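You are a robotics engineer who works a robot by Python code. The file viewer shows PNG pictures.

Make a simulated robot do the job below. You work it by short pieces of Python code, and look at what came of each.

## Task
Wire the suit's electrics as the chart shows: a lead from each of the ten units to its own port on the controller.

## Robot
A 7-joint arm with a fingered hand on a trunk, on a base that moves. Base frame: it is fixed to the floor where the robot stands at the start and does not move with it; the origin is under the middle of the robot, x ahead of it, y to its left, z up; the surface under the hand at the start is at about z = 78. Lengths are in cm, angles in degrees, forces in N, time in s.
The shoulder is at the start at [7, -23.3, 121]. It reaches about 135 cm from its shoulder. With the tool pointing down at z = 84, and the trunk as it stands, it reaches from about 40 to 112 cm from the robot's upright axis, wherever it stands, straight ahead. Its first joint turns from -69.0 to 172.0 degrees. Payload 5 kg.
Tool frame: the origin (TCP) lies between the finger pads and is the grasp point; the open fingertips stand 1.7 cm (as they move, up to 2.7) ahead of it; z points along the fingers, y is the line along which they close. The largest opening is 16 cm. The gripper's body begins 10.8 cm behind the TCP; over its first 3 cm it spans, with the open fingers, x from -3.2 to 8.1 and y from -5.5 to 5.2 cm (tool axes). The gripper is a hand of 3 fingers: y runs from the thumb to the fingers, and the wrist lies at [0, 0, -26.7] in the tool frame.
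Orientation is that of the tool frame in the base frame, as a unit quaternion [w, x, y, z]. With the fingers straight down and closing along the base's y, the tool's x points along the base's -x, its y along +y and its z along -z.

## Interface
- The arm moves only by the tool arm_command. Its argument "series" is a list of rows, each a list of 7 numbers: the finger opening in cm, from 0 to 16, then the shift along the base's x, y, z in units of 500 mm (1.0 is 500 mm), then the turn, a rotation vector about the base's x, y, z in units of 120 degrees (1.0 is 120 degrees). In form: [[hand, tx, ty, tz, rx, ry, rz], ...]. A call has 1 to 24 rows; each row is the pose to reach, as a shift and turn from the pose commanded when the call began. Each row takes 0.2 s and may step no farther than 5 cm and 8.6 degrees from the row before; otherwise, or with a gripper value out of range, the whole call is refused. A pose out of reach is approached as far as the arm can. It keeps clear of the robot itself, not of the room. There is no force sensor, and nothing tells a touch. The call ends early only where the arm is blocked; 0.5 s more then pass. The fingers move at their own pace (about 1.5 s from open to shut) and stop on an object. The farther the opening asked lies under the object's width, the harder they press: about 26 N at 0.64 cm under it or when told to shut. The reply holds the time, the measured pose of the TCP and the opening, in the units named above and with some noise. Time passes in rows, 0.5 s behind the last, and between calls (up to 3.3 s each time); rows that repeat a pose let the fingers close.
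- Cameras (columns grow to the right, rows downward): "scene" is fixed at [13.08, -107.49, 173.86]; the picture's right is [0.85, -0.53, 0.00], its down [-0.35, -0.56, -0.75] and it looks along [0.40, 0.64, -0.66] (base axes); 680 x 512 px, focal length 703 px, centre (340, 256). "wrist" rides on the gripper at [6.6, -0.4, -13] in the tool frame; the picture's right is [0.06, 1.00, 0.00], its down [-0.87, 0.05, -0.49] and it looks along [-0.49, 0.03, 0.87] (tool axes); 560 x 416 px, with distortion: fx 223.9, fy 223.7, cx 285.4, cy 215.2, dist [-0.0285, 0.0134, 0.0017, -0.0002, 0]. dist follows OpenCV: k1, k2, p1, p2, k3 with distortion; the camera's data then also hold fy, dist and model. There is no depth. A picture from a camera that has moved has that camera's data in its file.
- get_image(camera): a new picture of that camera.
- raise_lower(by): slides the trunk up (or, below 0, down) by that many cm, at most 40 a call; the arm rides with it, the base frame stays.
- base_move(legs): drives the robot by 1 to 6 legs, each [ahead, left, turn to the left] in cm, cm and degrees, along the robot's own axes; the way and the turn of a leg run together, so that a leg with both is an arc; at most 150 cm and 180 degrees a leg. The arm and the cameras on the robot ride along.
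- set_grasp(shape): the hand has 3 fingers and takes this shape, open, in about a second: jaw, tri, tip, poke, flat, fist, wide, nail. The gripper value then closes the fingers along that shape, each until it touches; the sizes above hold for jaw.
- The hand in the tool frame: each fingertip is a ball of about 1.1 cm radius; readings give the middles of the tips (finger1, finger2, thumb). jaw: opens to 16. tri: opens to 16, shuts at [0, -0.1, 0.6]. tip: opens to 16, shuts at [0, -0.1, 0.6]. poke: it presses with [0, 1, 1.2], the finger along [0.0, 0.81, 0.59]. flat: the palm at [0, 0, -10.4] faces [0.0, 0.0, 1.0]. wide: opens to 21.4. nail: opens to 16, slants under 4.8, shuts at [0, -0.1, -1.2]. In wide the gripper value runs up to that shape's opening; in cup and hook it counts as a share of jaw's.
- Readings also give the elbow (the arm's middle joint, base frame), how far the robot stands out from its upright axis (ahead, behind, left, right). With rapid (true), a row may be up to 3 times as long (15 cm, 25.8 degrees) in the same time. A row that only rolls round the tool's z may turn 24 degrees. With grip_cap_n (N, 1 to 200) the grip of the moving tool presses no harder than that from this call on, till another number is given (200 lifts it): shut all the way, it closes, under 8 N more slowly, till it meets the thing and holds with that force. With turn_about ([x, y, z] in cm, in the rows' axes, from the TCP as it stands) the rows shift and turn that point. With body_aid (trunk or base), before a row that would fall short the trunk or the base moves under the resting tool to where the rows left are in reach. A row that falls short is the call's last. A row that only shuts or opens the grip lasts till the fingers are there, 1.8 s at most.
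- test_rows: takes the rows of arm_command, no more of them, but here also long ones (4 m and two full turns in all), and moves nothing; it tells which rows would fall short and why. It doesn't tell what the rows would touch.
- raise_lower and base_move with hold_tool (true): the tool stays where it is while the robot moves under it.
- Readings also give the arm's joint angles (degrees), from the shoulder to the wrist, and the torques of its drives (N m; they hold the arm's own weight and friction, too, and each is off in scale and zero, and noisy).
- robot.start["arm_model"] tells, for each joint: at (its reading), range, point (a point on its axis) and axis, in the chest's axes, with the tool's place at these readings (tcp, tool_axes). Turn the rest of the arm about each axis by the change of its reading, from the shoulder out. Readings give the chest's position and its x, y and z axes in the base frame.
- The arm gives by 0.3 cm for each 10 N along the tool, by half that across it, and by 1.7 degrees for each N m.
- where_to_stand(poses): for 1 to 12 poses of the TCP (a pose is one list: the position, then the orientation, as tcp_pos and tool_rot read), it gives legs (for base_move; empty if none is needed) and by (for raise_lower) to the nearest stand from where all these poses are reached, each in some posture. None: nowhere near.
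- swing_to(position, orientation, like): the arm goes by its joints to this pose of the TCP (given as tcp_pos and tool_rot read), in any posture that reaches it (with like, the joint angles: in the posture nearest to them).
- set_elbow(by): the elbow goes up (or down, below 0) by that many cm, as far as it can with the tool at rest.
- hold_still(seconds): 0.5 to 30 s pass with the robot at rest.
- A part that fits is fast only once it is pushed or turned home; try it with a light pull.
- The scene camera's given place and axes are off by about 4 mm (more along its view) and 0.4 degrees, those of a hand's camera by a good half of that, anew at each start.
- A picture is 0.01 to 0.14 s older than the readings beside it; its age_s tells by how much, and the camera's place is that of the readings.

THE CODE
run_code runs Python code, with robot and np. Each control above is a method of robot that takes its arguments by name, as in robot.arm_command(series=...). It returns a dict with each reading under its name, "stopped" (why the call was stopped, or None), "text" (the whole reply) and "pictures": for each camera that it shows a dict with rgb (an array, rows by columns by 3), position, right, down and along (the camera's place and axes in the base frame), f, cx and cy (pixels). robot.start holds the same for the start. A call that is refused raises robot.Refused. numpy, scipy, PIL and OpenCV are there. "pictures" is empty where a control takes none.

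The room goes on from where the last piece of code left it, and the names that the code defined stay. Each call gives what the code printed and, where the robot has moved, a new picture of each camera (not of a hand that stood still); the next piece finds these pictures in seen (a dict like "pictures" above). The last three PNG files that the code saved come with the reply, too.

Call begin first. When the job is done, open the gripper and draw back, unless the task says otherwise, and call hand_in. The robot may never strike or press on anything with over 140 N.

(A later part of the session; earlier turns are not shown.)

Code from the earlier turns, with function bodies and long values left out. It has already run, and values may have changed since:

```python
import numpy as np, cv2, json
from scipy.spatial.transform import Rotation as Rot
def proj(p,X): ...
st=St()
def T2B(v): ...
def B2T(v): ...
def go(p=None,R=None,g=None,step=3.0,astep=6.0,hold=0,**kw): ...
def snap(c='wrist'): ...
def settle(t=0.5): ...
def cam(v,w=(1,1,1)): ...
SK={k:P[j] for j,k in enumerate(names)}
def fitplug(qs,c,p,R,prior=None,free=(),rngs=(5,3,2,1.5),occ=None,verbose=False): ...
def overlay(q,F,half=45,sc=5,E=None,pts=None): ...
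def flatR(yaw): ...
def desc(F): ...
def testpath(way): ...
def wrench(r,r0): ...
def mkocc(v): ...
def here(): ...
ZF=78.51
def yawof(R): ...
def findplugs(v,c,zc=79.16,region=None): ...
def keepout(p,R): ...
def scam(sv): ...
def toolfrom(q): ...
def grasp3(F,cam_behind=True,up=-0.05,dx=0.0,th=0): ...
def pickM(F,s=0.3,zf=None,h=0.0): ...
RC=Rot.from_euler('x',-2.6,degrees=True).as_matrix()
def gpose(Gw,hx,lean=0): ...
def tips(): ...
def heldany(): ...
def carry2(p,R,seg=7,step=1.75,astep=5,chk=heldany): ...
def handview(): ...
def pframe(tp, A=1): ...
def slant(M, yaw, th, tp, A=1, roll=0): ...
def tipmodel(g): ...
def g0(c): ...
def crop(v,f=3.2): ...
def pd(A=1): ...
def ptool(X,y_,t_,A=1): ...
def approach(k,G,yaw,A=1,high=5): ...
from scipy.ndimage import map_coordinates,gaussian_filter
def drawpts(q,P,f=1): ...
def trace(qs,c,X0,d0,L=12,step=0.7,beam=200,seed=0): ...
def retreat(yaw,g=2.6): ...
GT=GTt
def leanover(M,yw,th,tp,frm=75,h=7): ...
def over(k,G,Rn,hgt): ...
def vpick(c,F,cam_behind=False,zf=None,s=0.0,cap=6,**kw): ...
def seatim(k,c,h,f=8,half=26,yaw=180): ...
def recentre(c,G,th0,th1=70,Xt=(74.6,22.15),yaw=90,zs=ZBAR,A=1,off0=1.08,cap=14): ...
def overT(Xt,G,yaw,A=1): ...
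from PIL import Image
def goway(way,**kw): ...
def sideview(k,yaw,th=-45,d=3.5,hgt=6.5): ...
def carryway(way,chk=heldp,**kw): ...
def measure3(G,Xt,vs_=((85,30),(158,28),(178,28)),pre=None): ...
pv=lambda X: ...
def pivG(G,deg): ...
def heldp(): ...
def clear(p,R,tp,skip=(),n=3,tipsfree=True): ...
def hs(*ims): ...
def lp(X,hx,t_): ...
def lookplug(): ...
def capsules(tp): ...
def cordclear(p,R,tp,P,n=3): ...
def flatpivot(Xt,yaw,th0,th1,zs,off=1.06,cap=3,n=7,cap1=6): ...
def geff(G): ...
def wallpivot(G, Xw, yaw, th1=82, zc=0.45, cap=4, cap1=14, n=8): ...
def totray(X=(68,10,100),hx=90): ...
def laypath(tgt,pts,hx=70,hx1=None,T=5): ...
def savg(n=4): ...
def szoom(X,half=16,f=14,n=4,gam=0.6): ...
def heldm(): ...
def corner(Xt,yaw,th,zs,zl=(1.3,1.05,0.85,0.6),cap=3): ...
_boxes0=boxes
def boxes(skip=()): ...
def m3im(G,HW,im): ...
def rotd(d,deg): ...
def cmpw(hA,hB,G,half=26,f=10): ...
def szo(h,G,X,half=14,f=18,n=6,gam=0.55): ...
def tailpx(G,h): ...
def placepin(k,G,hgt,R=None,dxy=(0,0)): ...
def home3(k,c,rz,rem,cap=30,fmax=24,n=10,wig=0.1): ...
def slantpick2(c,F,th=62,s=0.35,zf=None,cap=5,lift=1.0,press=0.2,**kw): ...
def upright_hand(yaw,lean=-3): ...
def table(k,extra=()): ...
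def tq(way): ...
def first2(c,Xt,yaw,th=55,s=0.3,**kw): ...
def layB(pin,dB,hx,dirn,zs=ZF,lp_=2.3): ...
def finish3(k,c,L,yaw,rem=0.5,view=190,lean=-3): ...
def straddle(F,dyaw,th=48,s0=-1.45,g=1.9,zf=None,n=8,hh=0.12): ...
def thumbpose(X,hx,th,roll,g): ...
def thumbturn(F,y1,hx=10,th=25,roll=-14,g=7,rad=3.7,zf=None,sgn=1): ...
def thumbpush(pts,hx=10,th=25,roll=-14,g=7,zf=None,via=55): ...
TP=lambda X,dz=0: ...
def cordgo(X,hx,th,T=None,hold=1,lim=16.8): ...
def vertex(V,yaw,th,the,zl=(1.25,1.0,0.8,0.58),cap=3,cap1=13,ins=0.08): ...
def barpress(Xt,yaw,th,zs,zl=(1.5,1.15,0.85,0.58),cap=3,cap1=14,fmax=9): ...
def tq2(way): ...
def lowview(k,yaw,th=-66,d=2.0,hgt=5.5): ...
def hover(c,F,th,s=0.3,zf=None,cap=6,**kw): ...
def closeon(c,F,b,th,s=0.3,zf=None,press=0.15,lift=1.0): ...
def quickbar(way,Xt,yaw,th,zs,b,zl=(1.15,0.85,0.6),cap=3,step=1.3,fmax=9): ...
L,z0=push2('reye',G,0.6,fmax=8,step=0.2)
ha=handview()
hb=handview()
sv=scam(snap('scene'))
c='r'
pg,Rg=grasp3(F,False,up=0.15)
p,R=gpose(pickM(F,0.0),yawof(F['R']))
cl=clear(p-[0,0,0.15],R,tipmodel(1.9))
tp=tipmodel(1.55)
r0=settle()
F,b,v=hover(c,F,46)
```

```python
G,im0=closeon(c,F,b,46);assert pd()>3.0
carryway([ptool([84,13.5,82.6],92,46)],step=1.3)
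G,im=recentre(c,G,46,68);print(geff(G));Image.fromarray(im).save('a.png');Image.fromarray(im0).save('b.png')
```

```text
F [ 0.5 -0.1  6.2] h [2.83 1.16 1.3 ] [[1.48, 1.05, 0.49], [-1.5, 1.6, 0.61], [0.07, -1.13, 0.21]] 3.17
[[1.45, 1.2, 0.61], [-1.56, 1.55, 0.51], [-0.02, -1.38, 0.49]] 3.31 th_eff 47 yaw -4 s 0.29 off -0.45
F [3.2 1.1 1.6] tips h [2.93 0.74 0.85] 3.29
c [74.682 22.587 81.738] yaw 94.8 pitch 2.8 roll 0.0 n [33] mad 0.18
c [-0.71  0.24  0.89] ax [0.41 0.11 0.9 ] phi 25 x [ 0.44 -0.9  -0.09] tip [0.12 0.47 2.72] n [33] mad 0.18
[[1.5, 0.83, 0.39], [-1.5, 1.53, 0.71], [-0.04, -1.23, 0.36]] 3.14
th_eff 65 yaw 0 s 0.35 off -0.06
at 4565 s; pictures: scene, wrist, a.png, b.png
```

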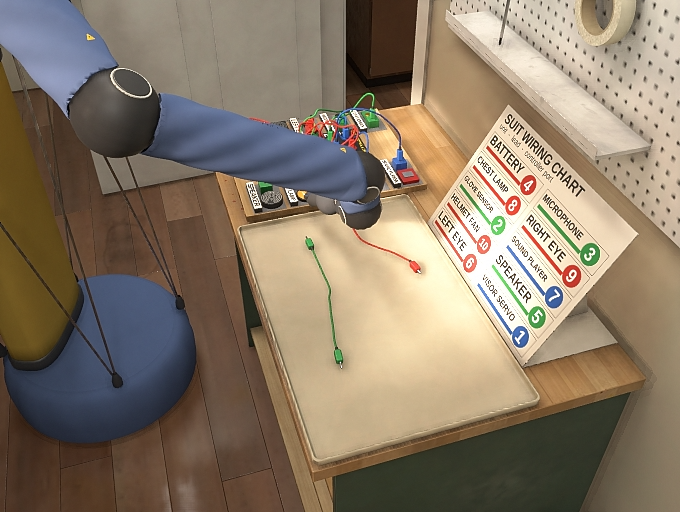

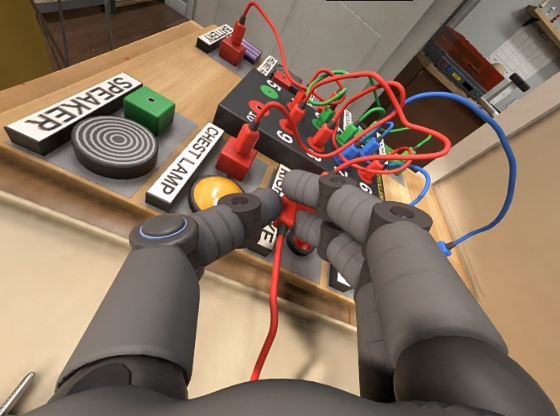

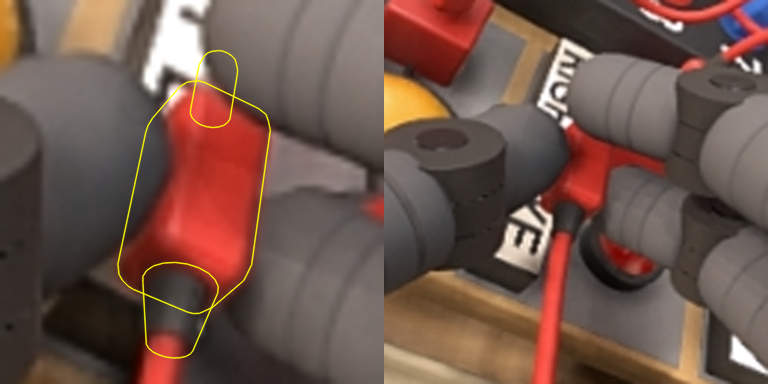

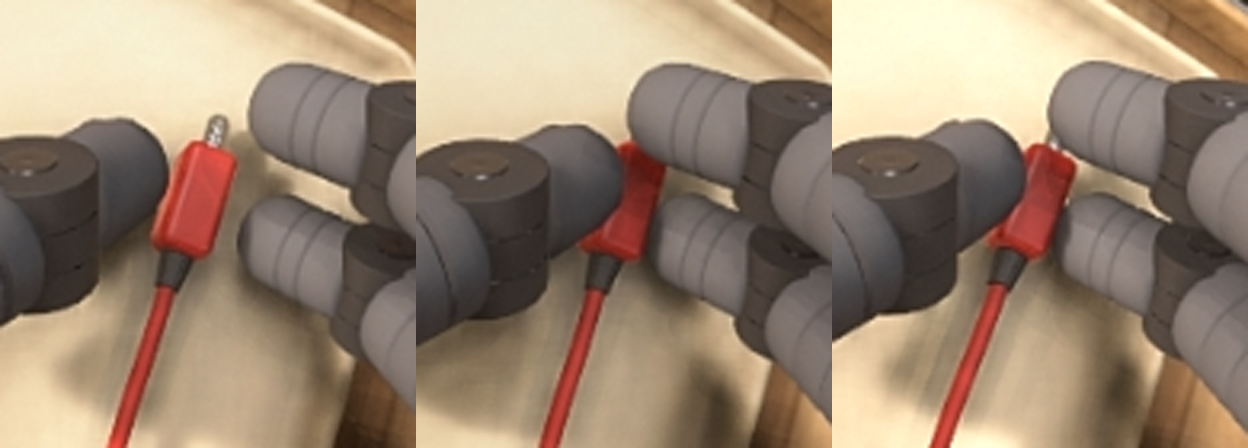

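```python
carryway([ptool([74.6,18.5,85.5],90,30)],step=1.3)
G3,im=wallpivot(G,(74.6,21.2,81.1),90,th1=84,cap=5,cap1=15);Image.fromarray(im).save('b.png');print(geff(G3))
G,HW,im=measure3(pivG(G3,5),[71.5,12,84.2],vs_=((100,28),(158,28),(195,26)));print(geff(G));Image.fromarray(m3im(G,HW,im)).save('a.png')
```

```text
[(0.95, 'f1tip', 'bar74'), (1.7, 'f2tip', 'bar74'), (1.7, 'thtip', 'bar74')] [(1.16, 'f1tip', 'bar74'), (1.2, 'f2tip', 'bar74'), (1.2, 'thtip', 'bar74')]
[ 0.7 -0.4 -0.4] [[1.49, 1.17, 0.55], [-1.44, 1.49, 0.67], [0.02, -1.44, 0.36]] 3.29
[[1.47, 0.76, 0.42], [-1.53, 1.52, 0.58], [0.04, -1.28, 0.4]] 3.22
th_eff 84 yaw -3 s 0.39 off -0.07
[[1.49, 0.67, 0.5], [-1.5, 1.53, 0.69], [0.0, -1.15, 0.56]]
[[1.49, 0.67, 0.5], [-1.5, 1.53, 0.69], [0.0, -1.15, 0.56]]
[[1.49, 0.67, 0.5], [-1.5, 1.53, 0.69], [0.0, -1.15, 0.56]]
c [-0.87  0.24  0.97] ax [0.28 0.09 0.96] phi 16 x [ 0.49 -0.87 -0.06] tip [-0.31  0.43  2.91] n [61, 17, 49, 30] mad 0.18
c [-0.86  0.24  0.96] ax [0.29 0.1  0.95] phi 17 x [ 0.49 -0.87 -0.06] tip [-0.27  0.44  2.89] n [57, 16, 50, 30] mad 0.14
pin offsets [(np.float64(-0.01), 96), (np.float64(0.09), 85), (np.float64(0.16), 114)]
pinfix c [-0.9   0.16  0.98] ax [0.28 0.08 0.96] phi 16 x [ 0.48 -0.87 -0.07] tip [-0.33  0.32  2.92] n [57, 16, 50, 30] mad 0.14
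th_eff 74 yaw -2 s 0.30 off -0.24
at 4588 s; pictures: scene, wrist, b.png, a.png
```

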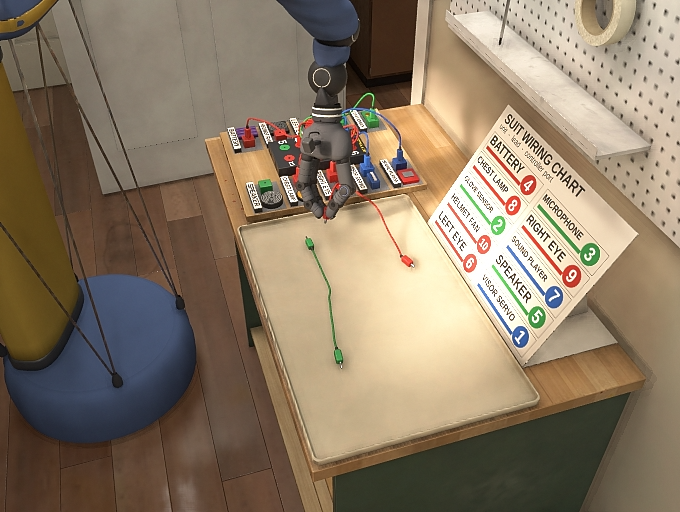

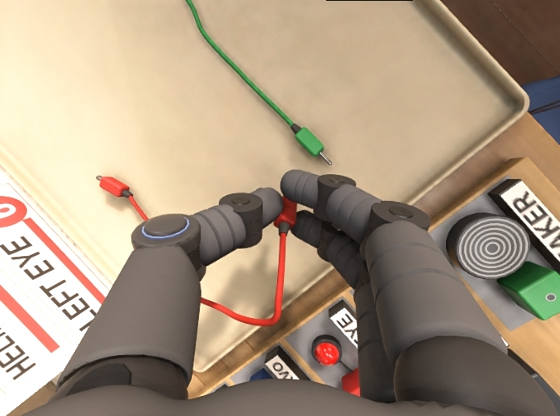

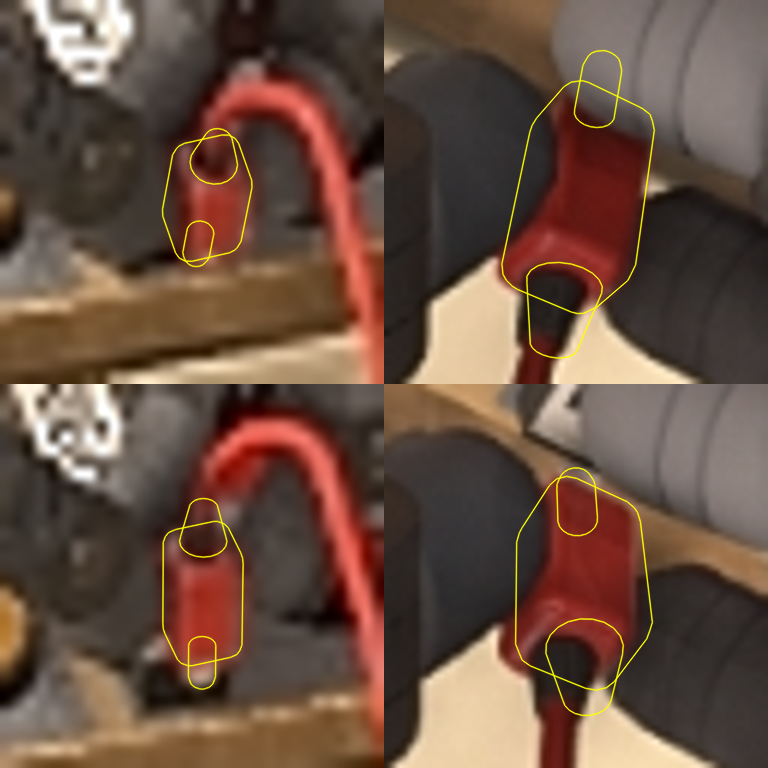

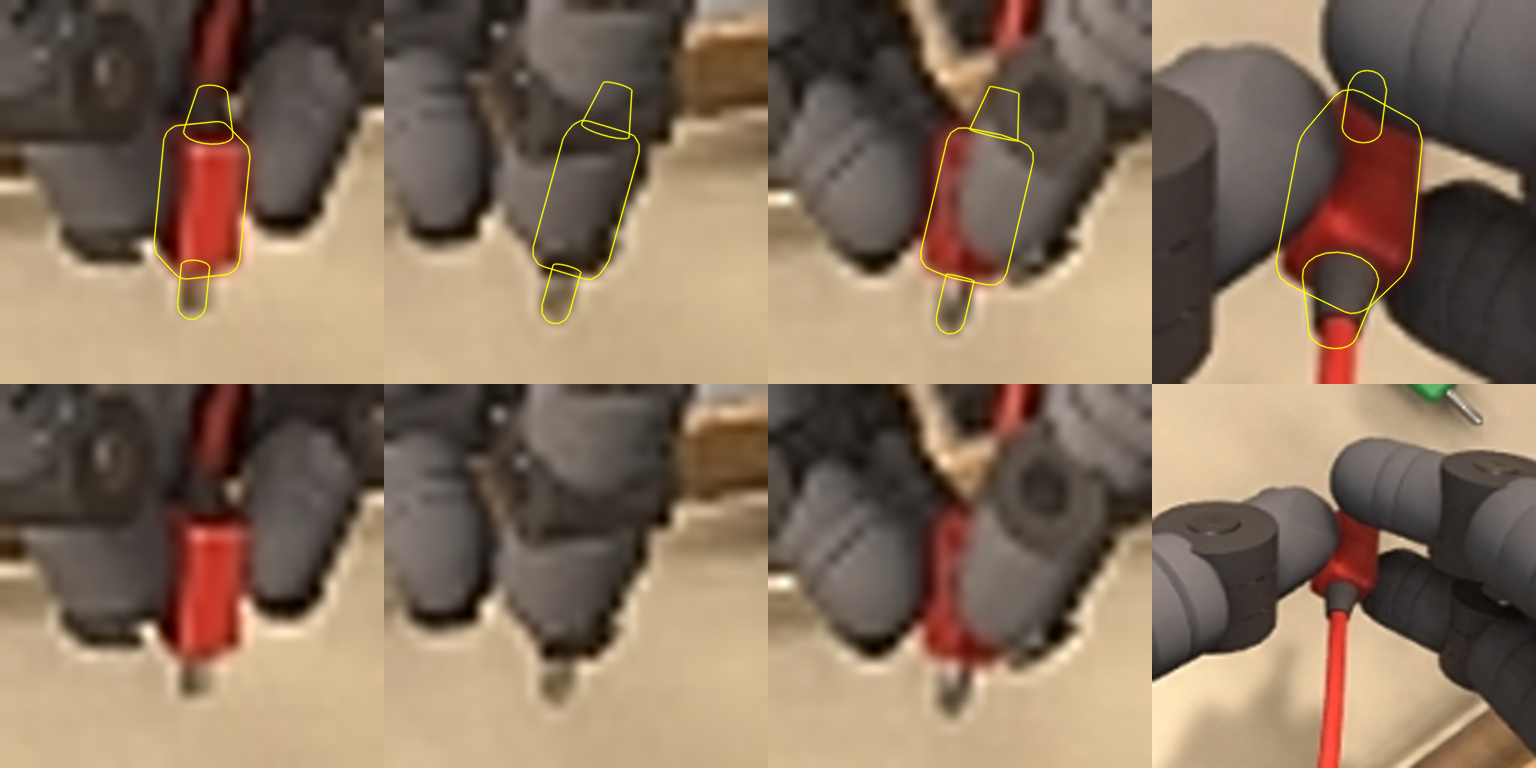

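```python
tp=np.array(tips())
for yw in (110,120,130,140,150,165,180,200):
    Rn=ptool([0,0,0],yw,0)[1];p,R=over('10',G,Rn,-1.0)
    print(yw,clear(p,R,tp,n=5),testpath([(p+[0,0,3],R)]))
Pb=trace([ha['q'],hb['q'],sv],'r',SK['battery']+[0,0,3.4],T2B([0.1,0,1]),L=17,beam=300);print(np.round([B2T(p_) for p_ in Pb[::2]],1))
Image.fromarray(np.hstack([drawpts(ha['q'],Pb,3)[200:800,700:1400],drawpts(hb['q'],Pb,3)[0:600,700:1400]])).save('a.png')
```

```text
110 [(-0.06, 'f1tip', 'ctrl'), (0.44, 'thtip', 'ctrl'), (0.46, 'f2tip', 'plug_9'), (0.52, 'f2tip', 'ctrl'), (0.62, 'f2j', 'plug_4')] True
120 [(-0.06, 'f1tip', 'ctrl'), (0.44, 'thtip', 'ctrl'), (0.52, 'f2tip', 'ctrl'), (0.64, 'f2j', 'plug_4'), (0.78, 'f2tip', 'plug_9')] True
130 [(-0.06, 'f1tip', 'ctrl'), (0.44, 'thtip', 'ctrl'), (0.52, 'f2tip', 'ctrl'), (0.9, 'f2j', 'plug_4'), (1.02, 'f2tip', 'plug_9')] True
140 [(-0.06, 'f1tip', 'ctrl'), (0.44, 'thtip', 'ctrl'), (0.52, 'f2tip', 'ctrl'), (1.25, 'f2tip', 'plug_9'), (1.31, 'f2j', 'plug_4')] True
150 [(-0.06, 'f1tip', 'ctrl'), (0.44, 'thtip', 'ctrl'), (0.52, 'f2tip', 'ctrl'), (1.37, 'f1j', 'ctrl'), (1.5, 'f2tip', 'plug_9')] True
165 [(-0.06, 'f1tip', 'ctrl'), (0.44, 'thtip', 'ctrl'), (0.52, 'f2tip', 'ctrl'), (1.37, 'f1j', 'ctrl'), (1.52, 'f1mid', 'ctrl')] True
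180 [(-0.06, 'f1tip', 'ctrl'), (0.44, 'thtip', 'ctrl'), (0.52, 'f2tip', 'ctrl'), (1.39, 'f1j', 'ctrl'), (1.54, 'f1mid', 'ctrl')] True
200 [(-0.06, 'f1tip', 'ctrl'), (0.44, 'thtip', 'ctrl'), (0.52, 'f2tip', 'ctrl'), (1.39, 'f1j', 'ctrl'), (1.54, 'f1mid', 'ctrl')] True
[[61.7 48.3 85.6]
 [62.2 48.3 86.9]
 [63.2 47.7 87.5]
 [64.4 47.  87.5]
 [65.6 46.3 87.2]
 [66.6 45.4 87. ]
 [67.6 44.5 86.6]
 [68.4 43.5 86.1]
 [69.3 42.5 85.5]
 [70.2 41.5 85.2]
 [71.5 40.9 85.1]
 [72.8 40.6 85.2]
 [74.2 40.3 85.5]]
at 4588 s; pictures: scene, wrist, a.png
```

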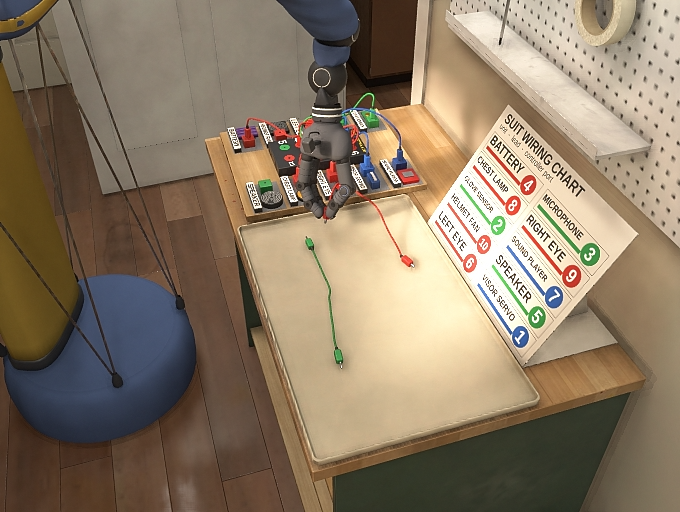

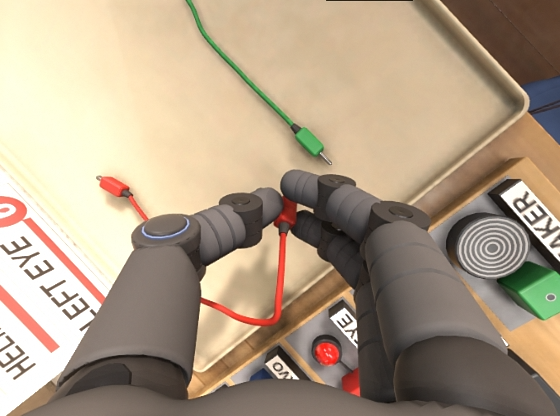

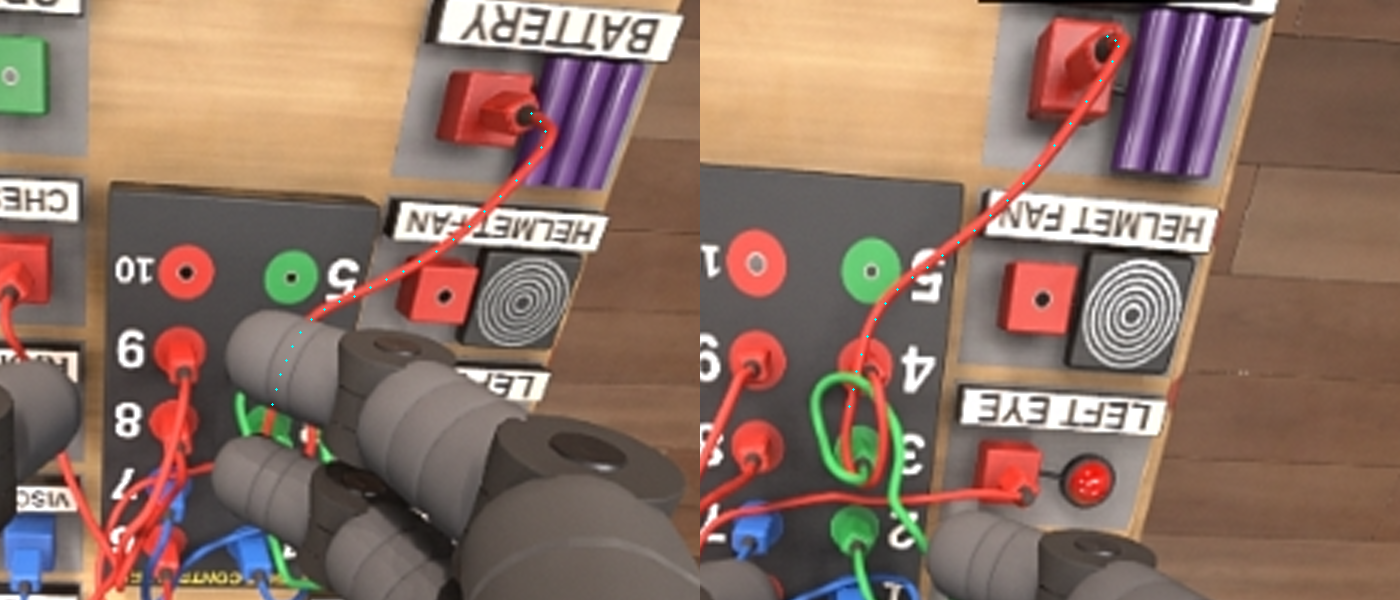

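```python
carryway([overT([69,15,86],G,160),overT([68,22,89.5],G,148),overT([68.3,29,89.5],G,145),overT([69.1,35,85.5],G,145)],step=1.2,astep=4)
h=approach('10',G,145,high=1.8)
Image.fromarray(np.vstack([cmpw(HW[-1],h,G,28,9),szo(h,G,SK['10']+[0,0,1.5],n=8)])).save('a.png')
```

```text
off [ 0.09 -0.09  0.84] ax [ 0.  0. -1.] [[1.56, 0.57, 0.4], [-1.5, 1.53, 0.69], [0.0, -1.15, 0.56]]
off [0.03 0.03 0.35] ax [ 0.  0. -1.] [[1.56, 0.57, 0.4], [-1.5, 1.53, 0.69], [0.0, -1.15, 0.56]]
at 4602 s; pictures: scene, wrist, a.png
```

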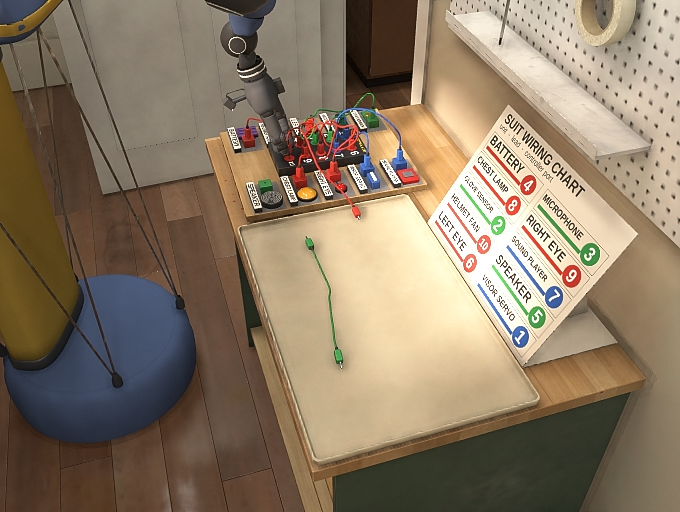

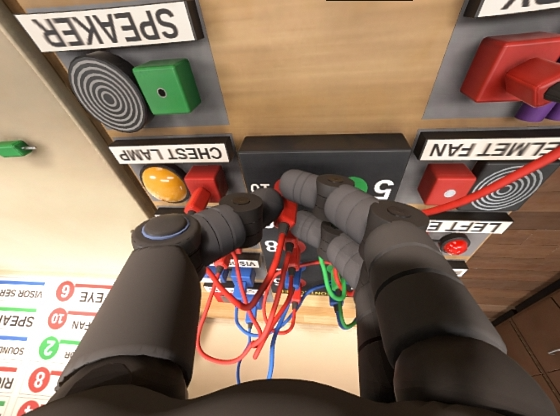

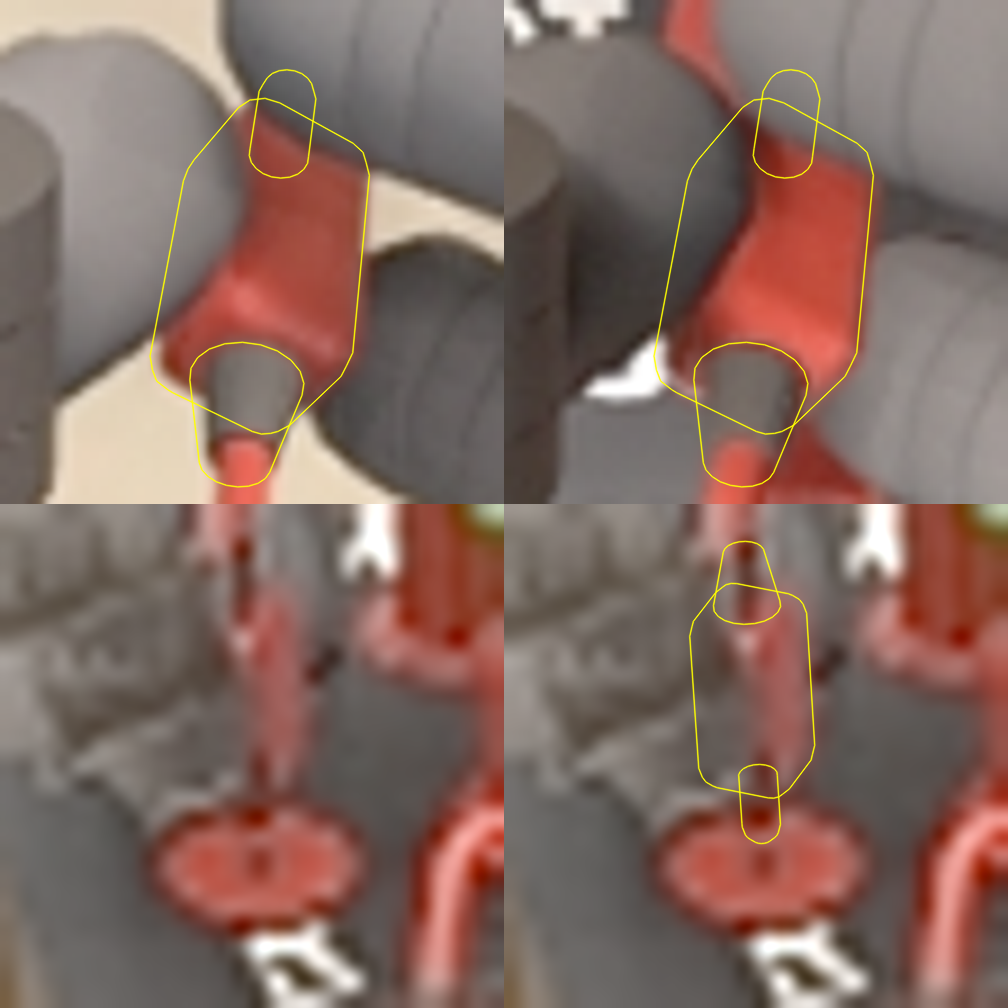

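```python
L,z0=push2('10',G,0.6,fmax=8,step=0.2)
Image.fromarray(np.vstack([cmpw(h,L[-1],G,28,9),szo(L[-1],G,SK['10']+[0,0,1.5],n=6)])).save('a.png')
```

```text
cmd 0.15 depth 0.17 xy [0.05 0.02] F [-2.6  0.   4.7] pd 3.07
cmd 0.35 depth 0.34 xy [-0.06  0.05] F [-2.9 -0.9  5.1] pd 3.01
cmd 0.55 depth 0.49 xy [0.01 0.06] F [-1.2 -1.   3.1] pd 2.99
cmd 0.75 depth 0.62 xy [-0.04  0.03] F [-0.7 -0.2  7.4] pd 2.99
at 4608 s; pictures: scene, wrist, a.png
```

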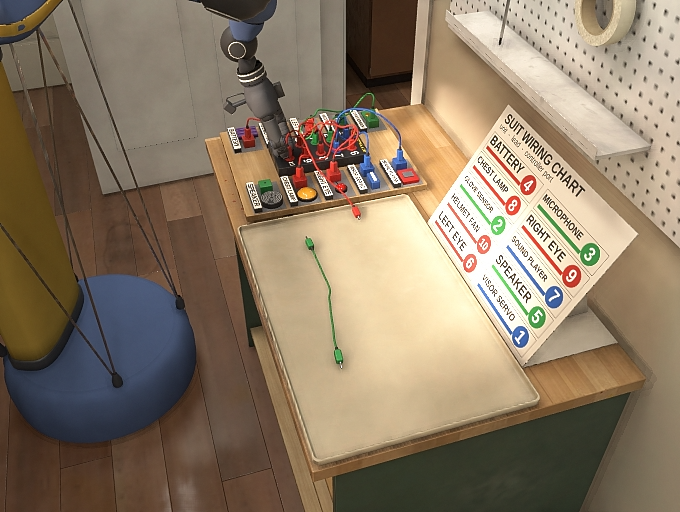

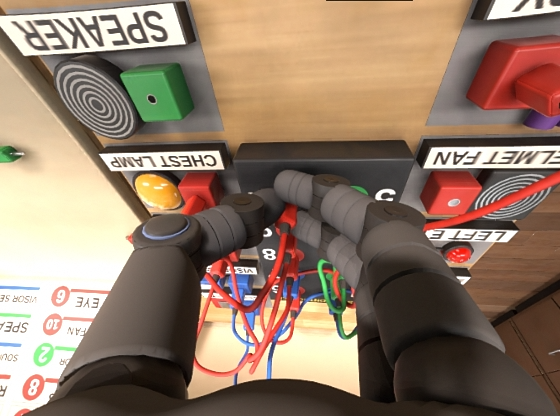

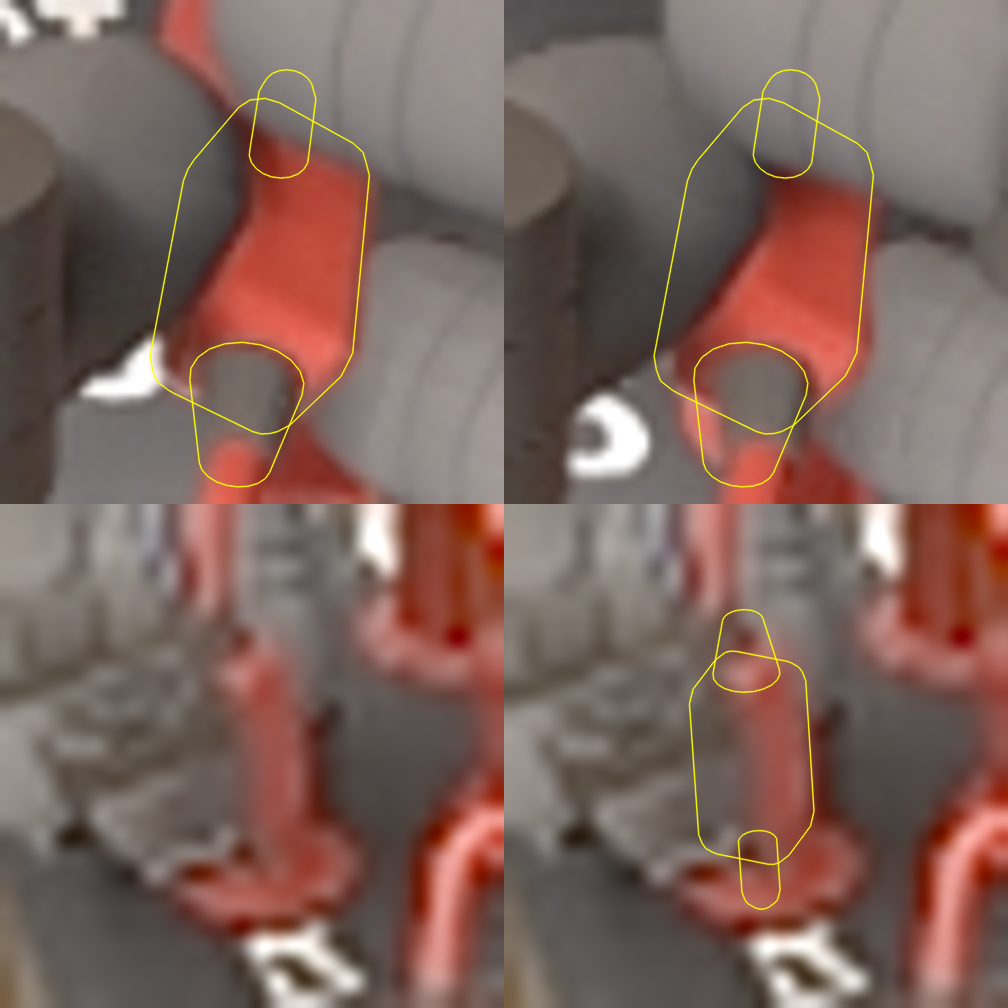

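```python
rz=L[0]['v']['read'];upright_hand(145,-2);print(wrench(settle(),rz).round(1),tips())
h,im=home3('10',c,rz,0.55);Image.fromarray(im).save('b.png')
retreat(165,g=g0(c)+1.3);go(st.p+[0,0,2])
h=sideview('10',185,th=-42,d=3,hgt=7.5);Image.fromarray(seatim('10',c,h)).save('a.png')
```

```text
lean -16 -> -2
[ 0.5 -1.1  1.6] [[1.52, 0.46, 0.28], [-1.51, 1.37, 0.59], [0.01, -1.18, 0.6]]
[[1.45, 0.26, 0.26], [-1.56, 1.51, 0.55], [-0.03, -1.13, 0.4]] 3.05 grip F [ 1. -1.  0.]
0.3/0.23/7N(-1,-1)pd2.95 0.6/0.33/9N(-0,0)pd2.98 0.9/0.70/9N(0,-1)pd2.90 1.2/0.88/13N(0,-2)pd2.84 1.5/0.95/20N(-1,-5)pd2.92 1.8/1.00/26N(-2,-6)pd2.89
gap 0.05 roll -28 n [50] mad 0.13 sc 34
at 4634 s; pictures: scene, wrist, b.png, a.png
```

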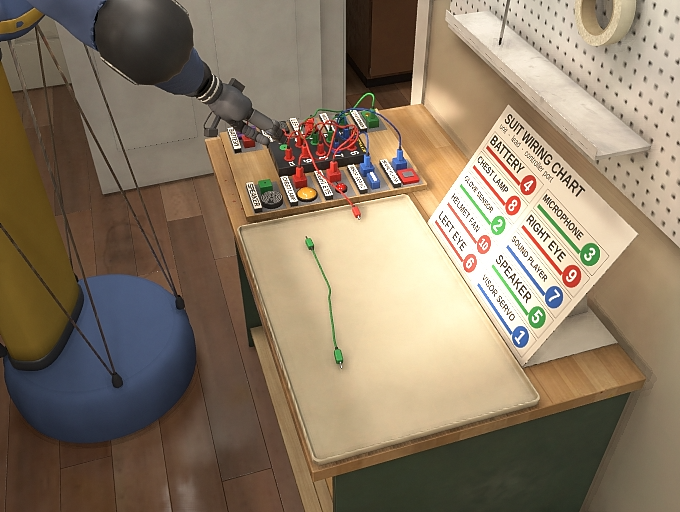

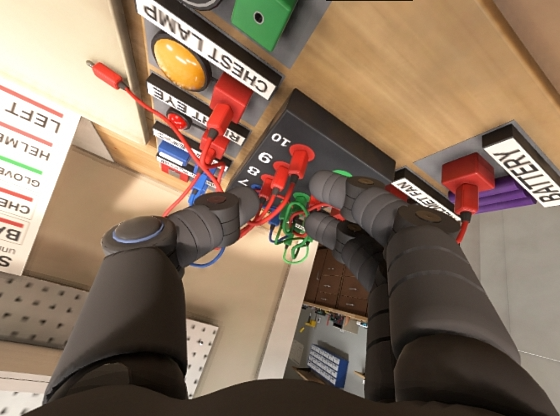

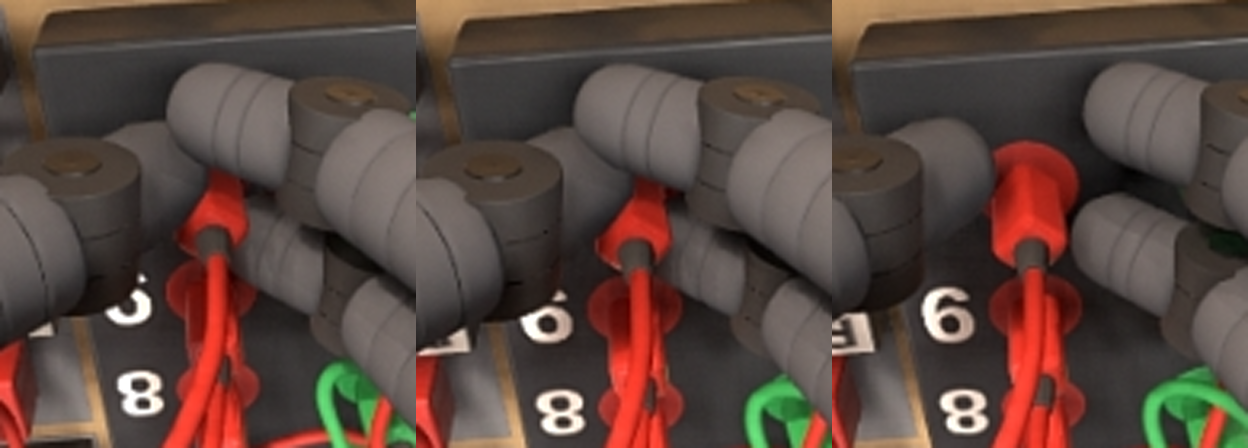

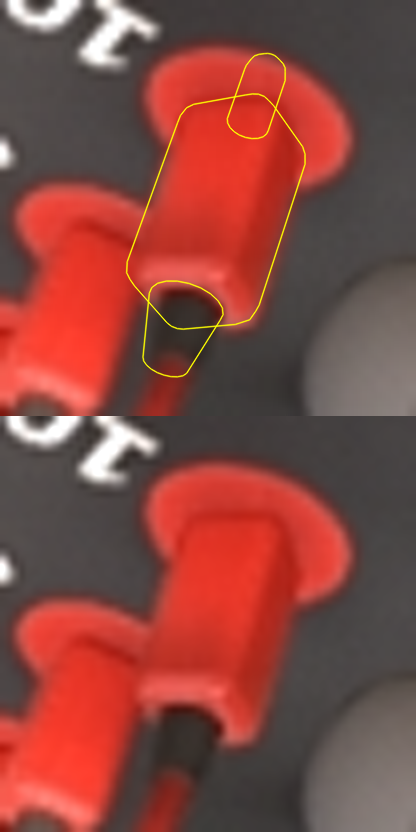

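```python
goway([(st.p+[0,0,5],st.R),ptool([64,26,97],195,-20),gpose(T2B([78,15,95]),205)],g=2.2,hold=1);h=handview()
cand=findplugs(h['v'],'r',ZF+0.6,(78,14,6));print([(np.round(a,1),round(b)) for a,b in cand])
sv=scam(snap('scene'));q1=h['q']
F=fitplug([q1,sv],c,T2B([*cand[0][0],79.2]),flatR(cand[0][1]+180 if cand[0][1]>0 else cand[0][1]),rngs=(5,4,3,2,1.5),occ=[mkocc(h['v']),None]);print(desc(F))
Image.fromarray(np.hstack([overlay(q1,F,24,8),overlay(sv,F,16,12)])).save('a.png')
Image.fromarray(cv2.resize(sv['rgb'][100:260,250:430],None,fx=6,fy=6,interpolation=cv2.INTER_CUBIC)).save('b.png')
```

```text
[(array([79.3, 16. ]), 89)]
c [79.17  15.902 79.398] yaw -87.8 pitch -8.5 roll 2.9 n [76, 49] mad 0.06
at 4639 s; pictures: scene, wrist, a.png, b.png
```

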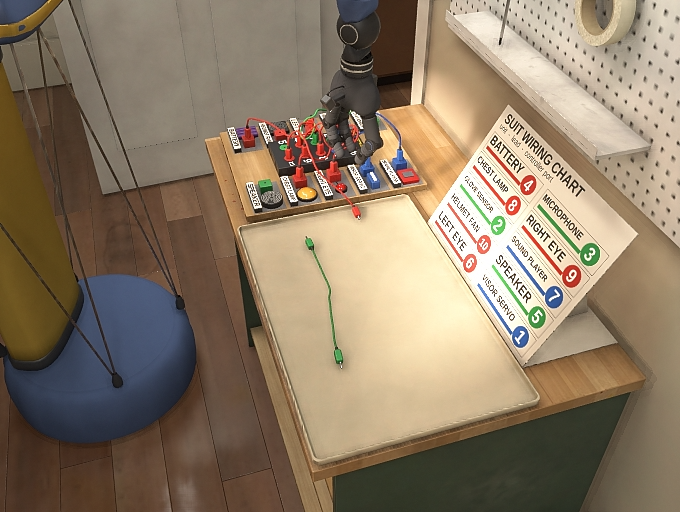

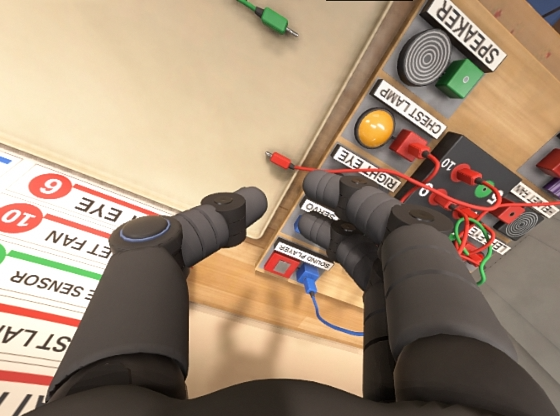

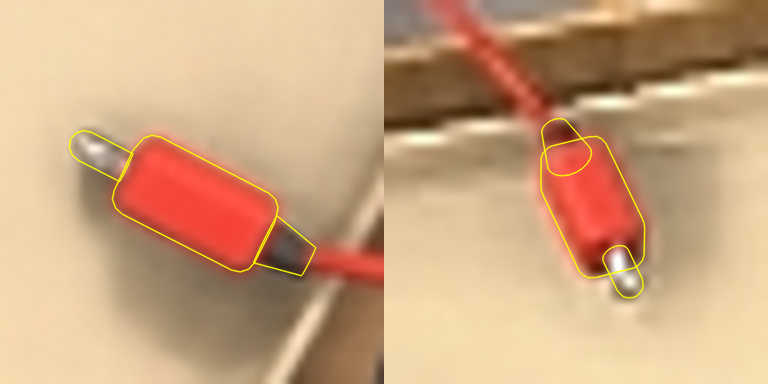

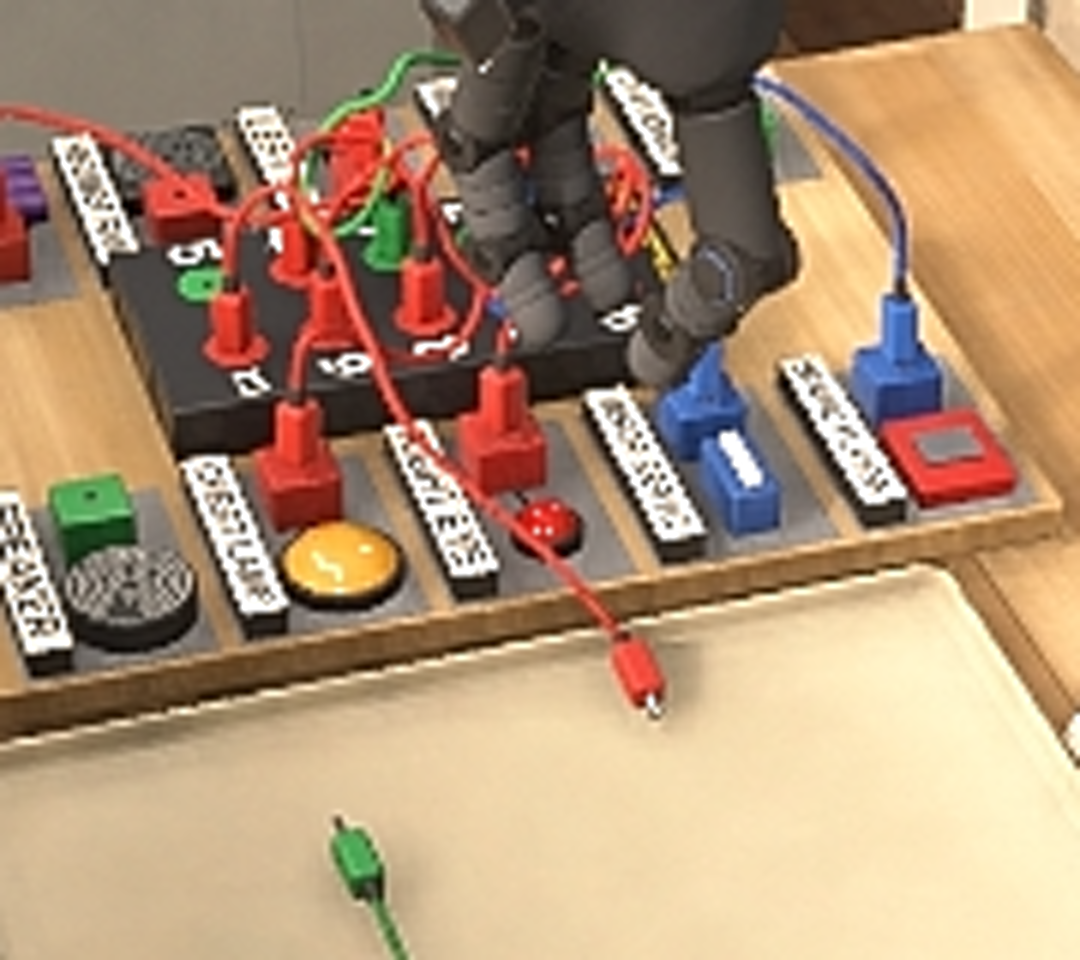

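```python
tp=tipmodel(1.55)
for s in (0.2,0.3):
  for th in (20,25,30,35,40):
    p,R=slant(pickM(F,s),272,th,tp);print(s,th,clear(p,R,tp),testpath([(p,R)]))
goway([gpose(T2B([76,13,90]),235)],hold=1);h2=handview()
Image.fromarray(cv2.resize(h2['q']['rgb'],None,fx=2,fy=2,interpolation=cv2.INTER_CUBIC)).save('a.png')
```

```text
0.2 20 [(-0.19, 'thj', 'rimL'), (-0.18, 'thtip', 'rimL'), (-0.04, 'thmid', 'rimL')] True
0.2 25 [(-0.32, 'thj', 'rimL'), (-0.29, 'thtip', 'rimL'), (-0.17, 'thmid', 'rimL')] True
0.2 30 [(-0.45, 'thj', 'rimL'), (-0.4, 'thtip', 'rimL'), (-0.3, 'thmid', 'rimL')] True
0.2 35 [(-0.58, 'thj', 'rimL'), (-0.52, 'thtip', 'rimL'), (-0.43, 'thmid', 'rimL')] True
0.2 40 [(-0.72, 'thj', 'rimL'), (-0.66, 'thprox', 'servo'), (-0.63, 'thtip', 'rimL')] True
0.3 20 [(-0.25, 'thtip', 'rimL'), (-0.2, 'thj', 'rimL'), (-0.05, 'thmid', 'rimL')] True
0.3 25 [(-0.36, 'thtip', 'rimL'), (-0.33, 'thj', 'rimL'), (-0.18, 'thmid', 'rimL')] True
0.3 30 [(-0.47, 'thtip', 'rimL'), (-0.45, 'thj', 'rimL'), (-0.3, 'thmid', 'rimL')] True
0.3 35 [(-0.59, 'thtip', 'rimL'), (-0.58, 'thj', 'rimL'), (-0.43, 'thmid', 'rimL')] True
0.3 40 [(-0.72, 'thj', 'rimL'), (-0.72, 'thprox', 'servo'), (-0.7, 'thtip', 'rimL')] True
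at 4642 s; pictures: scene, wrist, a.png
```

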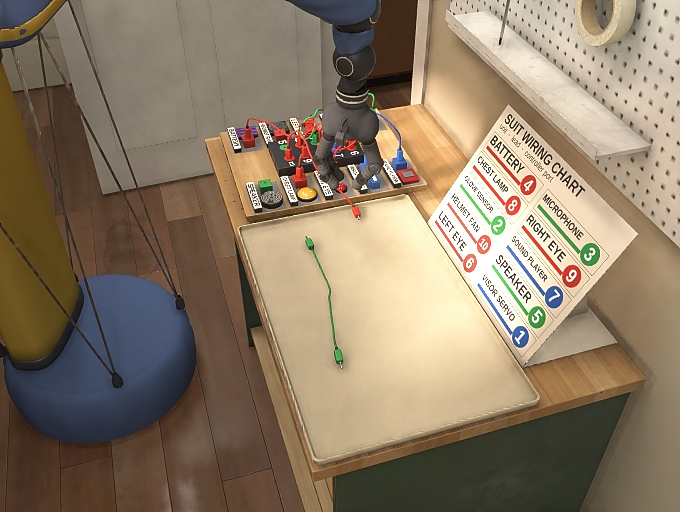

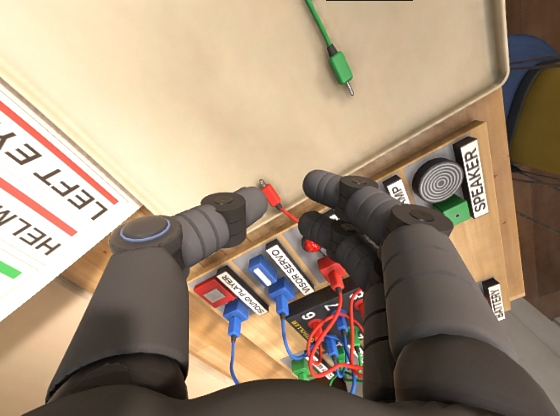

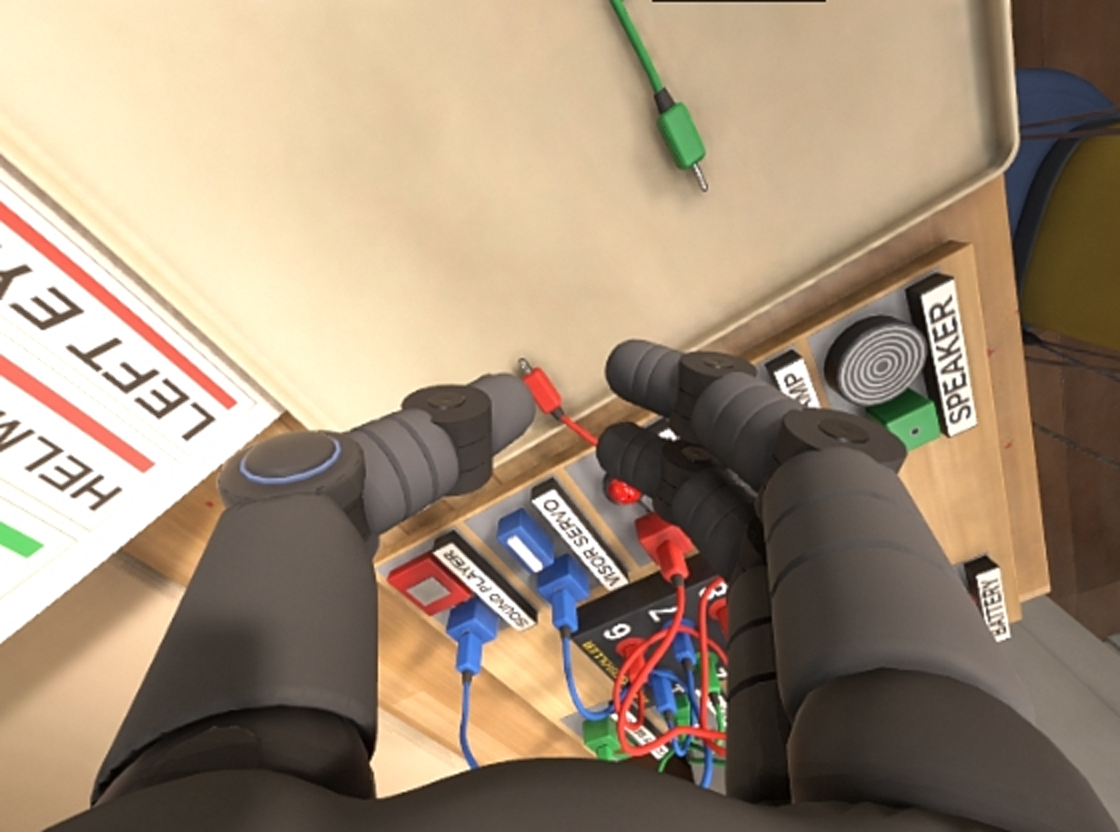

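```python
def prof(q,x,zs,ys):
    out=[]
    g=cv2.cvtColor(q['rgb'],cv2.COLOR_RGB2GRAY).astype(float)
    for z in zs:
        P=np.array([[T2B([xx,y,z]) for y in ys] for xx in x]);u=proj(q,P.reshape(-1,3));v_=map_coordinates(g,[u[:,1],u[:,0]],order=1).reshape(len(x),-1).mean(0);out.append(v_)
    return np.array(out)
ys=np.arange(16.5,20.5,0.05);zs=[78.5,79,79.3,79.6,80]
for nm,q,x in (('q1',q1,np.arange(70,76,0.5)),('q2',h2['q'],np.arange(66,72,0.5)),('sv',sv,np.arange(68,76,0.5))):
    pr_=prof(q,x,zs,ys);print(nm,B2T(q['position']).round(1),[(z,round(ys[np.argmin(np.diff(p_))],2),round(ys[np.argmax(p_[20:])+20],2)) for z,p_ in zip(zs,pr_)])
    print(pr_[3][::3].round(0))
```

```text
q1 [ 72.2  11.5 108.5] [(78.5, np.float64(18.75), np.float64(18.6)), (79, np.float64(18.65), np.float64(18.5)), (79.3, np.float64(18.55), np.float64(18.45)), (79.6, np.float64(18.5), np.float64(18.35)), (80, np.float64(18.4), np.float64(18.3))]
[207. 205. 204. 203. 200. 195. 188. 183. 176. 165. 150. 159. 201. 196. 140. 126. 130. 133. 138. 141. 142. 141. 137. 130. 126. 117.  97.]
q2 [ 72.9   7.  103.4] [(78.5, np.float64(18.95), np.float64(18.8)), (79, np.float64(18.7), np.float64(18.6)), (79.3, np.float64(18.6), np.float64(18.45)), (79.6, np.float64(18.45), np.float64(18.3)), (80, np.float64(18.2), np.float64(18.1))]
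[196. 194. 192. 187. 182. 178. 171. 159. 143. 132. 138. 161. 188. 155. 120. 116. 112. 112. 107. 103.  98.  88.  82.  79.  72.  69.  69.]
sv [  41.7 -100.1  174.1] [(78.5, np.float64(20.0), np.float64(19.75)), (79, np.float64(19.35), np.float64(19.1)), (79.3, np.float64(19.0), np.float64(18.75)), (79.6, np.float64(18.6), np.float64(18.4)), (80, np.float64(18.15), np.float64(17.9))]
[192. 187. 179. 172. 165. 156. 149. 147. 149. 152. 158. 176. 200. 202. 158.  96.  59.  56.  70.  85.  93.  94.  92.  92.  92.  93.  92.]
at 4642 s; pictures: none, as the robot has not moved
```

```python
def boxes(skip=()):
    return _boxes0(skip)+[('rimN',[52.7,-41,77],[54.2,19,80.0]),('rimL',[52.7,18.0,77],[92.5,18.6,79.68]),('rimF',[91.3,-41,77],[92.8,19,80.0])]
def hover2(c,F,th,s=0.3,zf=None,cap=6,zfit=None,zs_=((2.0,1.2),(0.8,0.6),(0.45,0.4)),pit=0):
    ga=g0(c)+0.65;b=np.zeros(3);z0=F['p'][2];a0=F['R'][2,2]
    pr=lambda p,R:np.array([(p[2]-z0)/0.05,(R[2,2]-a0)/np.radians(2),R[2,0]/np.radians(3)])
    for z,stp in zs_:
        tp=np.array(tips()) if z<2 else tipmodel(ga)
        p,R=slant(pickM(F,s,zf),yawof(F['R']),th,tp);go(p-b+[0,0,z],R,g=ga,hold=2,step=stp,grip_cap_n=cap);v=here()
        F=fitplug([cam(v)],c,F['p'],F['R'],prior=pr,rngs=(5,3,2,1.5),occ=[mkocc(v)]);print(desc(F));assert F['n'][0]>40 and F['mad']<0.25
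        pt,Rt=toolfrom(cam(v));b=pt-st.p;Mt,C=pframe(np.array(tips()));e=pt+Rt@Mt-pickM(F,s,zf);FR=flatR(yawof(F['R']))
        print('bias',B2T(b).round(2),'lat %.2f along %.2f up %.2f'%(e@FR[:,0],e@FR[:,2],e[2]),tips());b[2]=0
    return F,b,v
tp=tipmodel(1.55);M=pickM(F,0.28);print(clear(*slant(M,272,28,tp),tp))
goway([slant(M+[0,0,8],258,12,tp),slant(M+[0,0,4],272,28,tp)],g=1.6);r0=settle()
F,b,v=hover2(c,F,28,s=0.28);print(wrench(st.last,r0).round(1));Image.fromarray(crop(v)).save('a.png')
```

```text
[(-0.05, 'thj', 'rimL'), (0.02, 'thtip', 'rimL'), (0.1, 'thmid', 'rimL')]
c [79.194 16.026 79.392] yaw -88.2 pitch -8.2 roll 0.2 n [95] mad 0.06
bias [ 0.08 -0.16  0.01] lat 0.03 along 0.29 up 1.98 [[1.47, 1.73, 0.59], [-1.58, 1.81, 0.63], [0.06, -1.84, 0.48]]
c [79.193 16.093 79.382] yaw -88.5 pitch -8.7 roll 0.1 n [97] mad 0.07
bias [ 0.11 -0.06 -0.08] lat 0.03 along -0.04 up 0.73 [[1.47, 1.73, 0.59], [-1.58, 1.81, 0.63], [0.06, -1.84, 0.48]]
c [79.187 16.083 79.379] yaw -88.6 pitch -8.8 roll -0.3 n [97] mad 0.06
bias [ 0.02 -0.11  0.  ] lat -0.08 along 0.04 up 0.46 [[1.47, 1.73, 0.59], [-1.58, 1.81, 0.63], [0.06, -1.84, 0.48]]
[ 0.1 -2.5 -0.3]
at 4651 s; pictures: scene, wrist, a.png
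```

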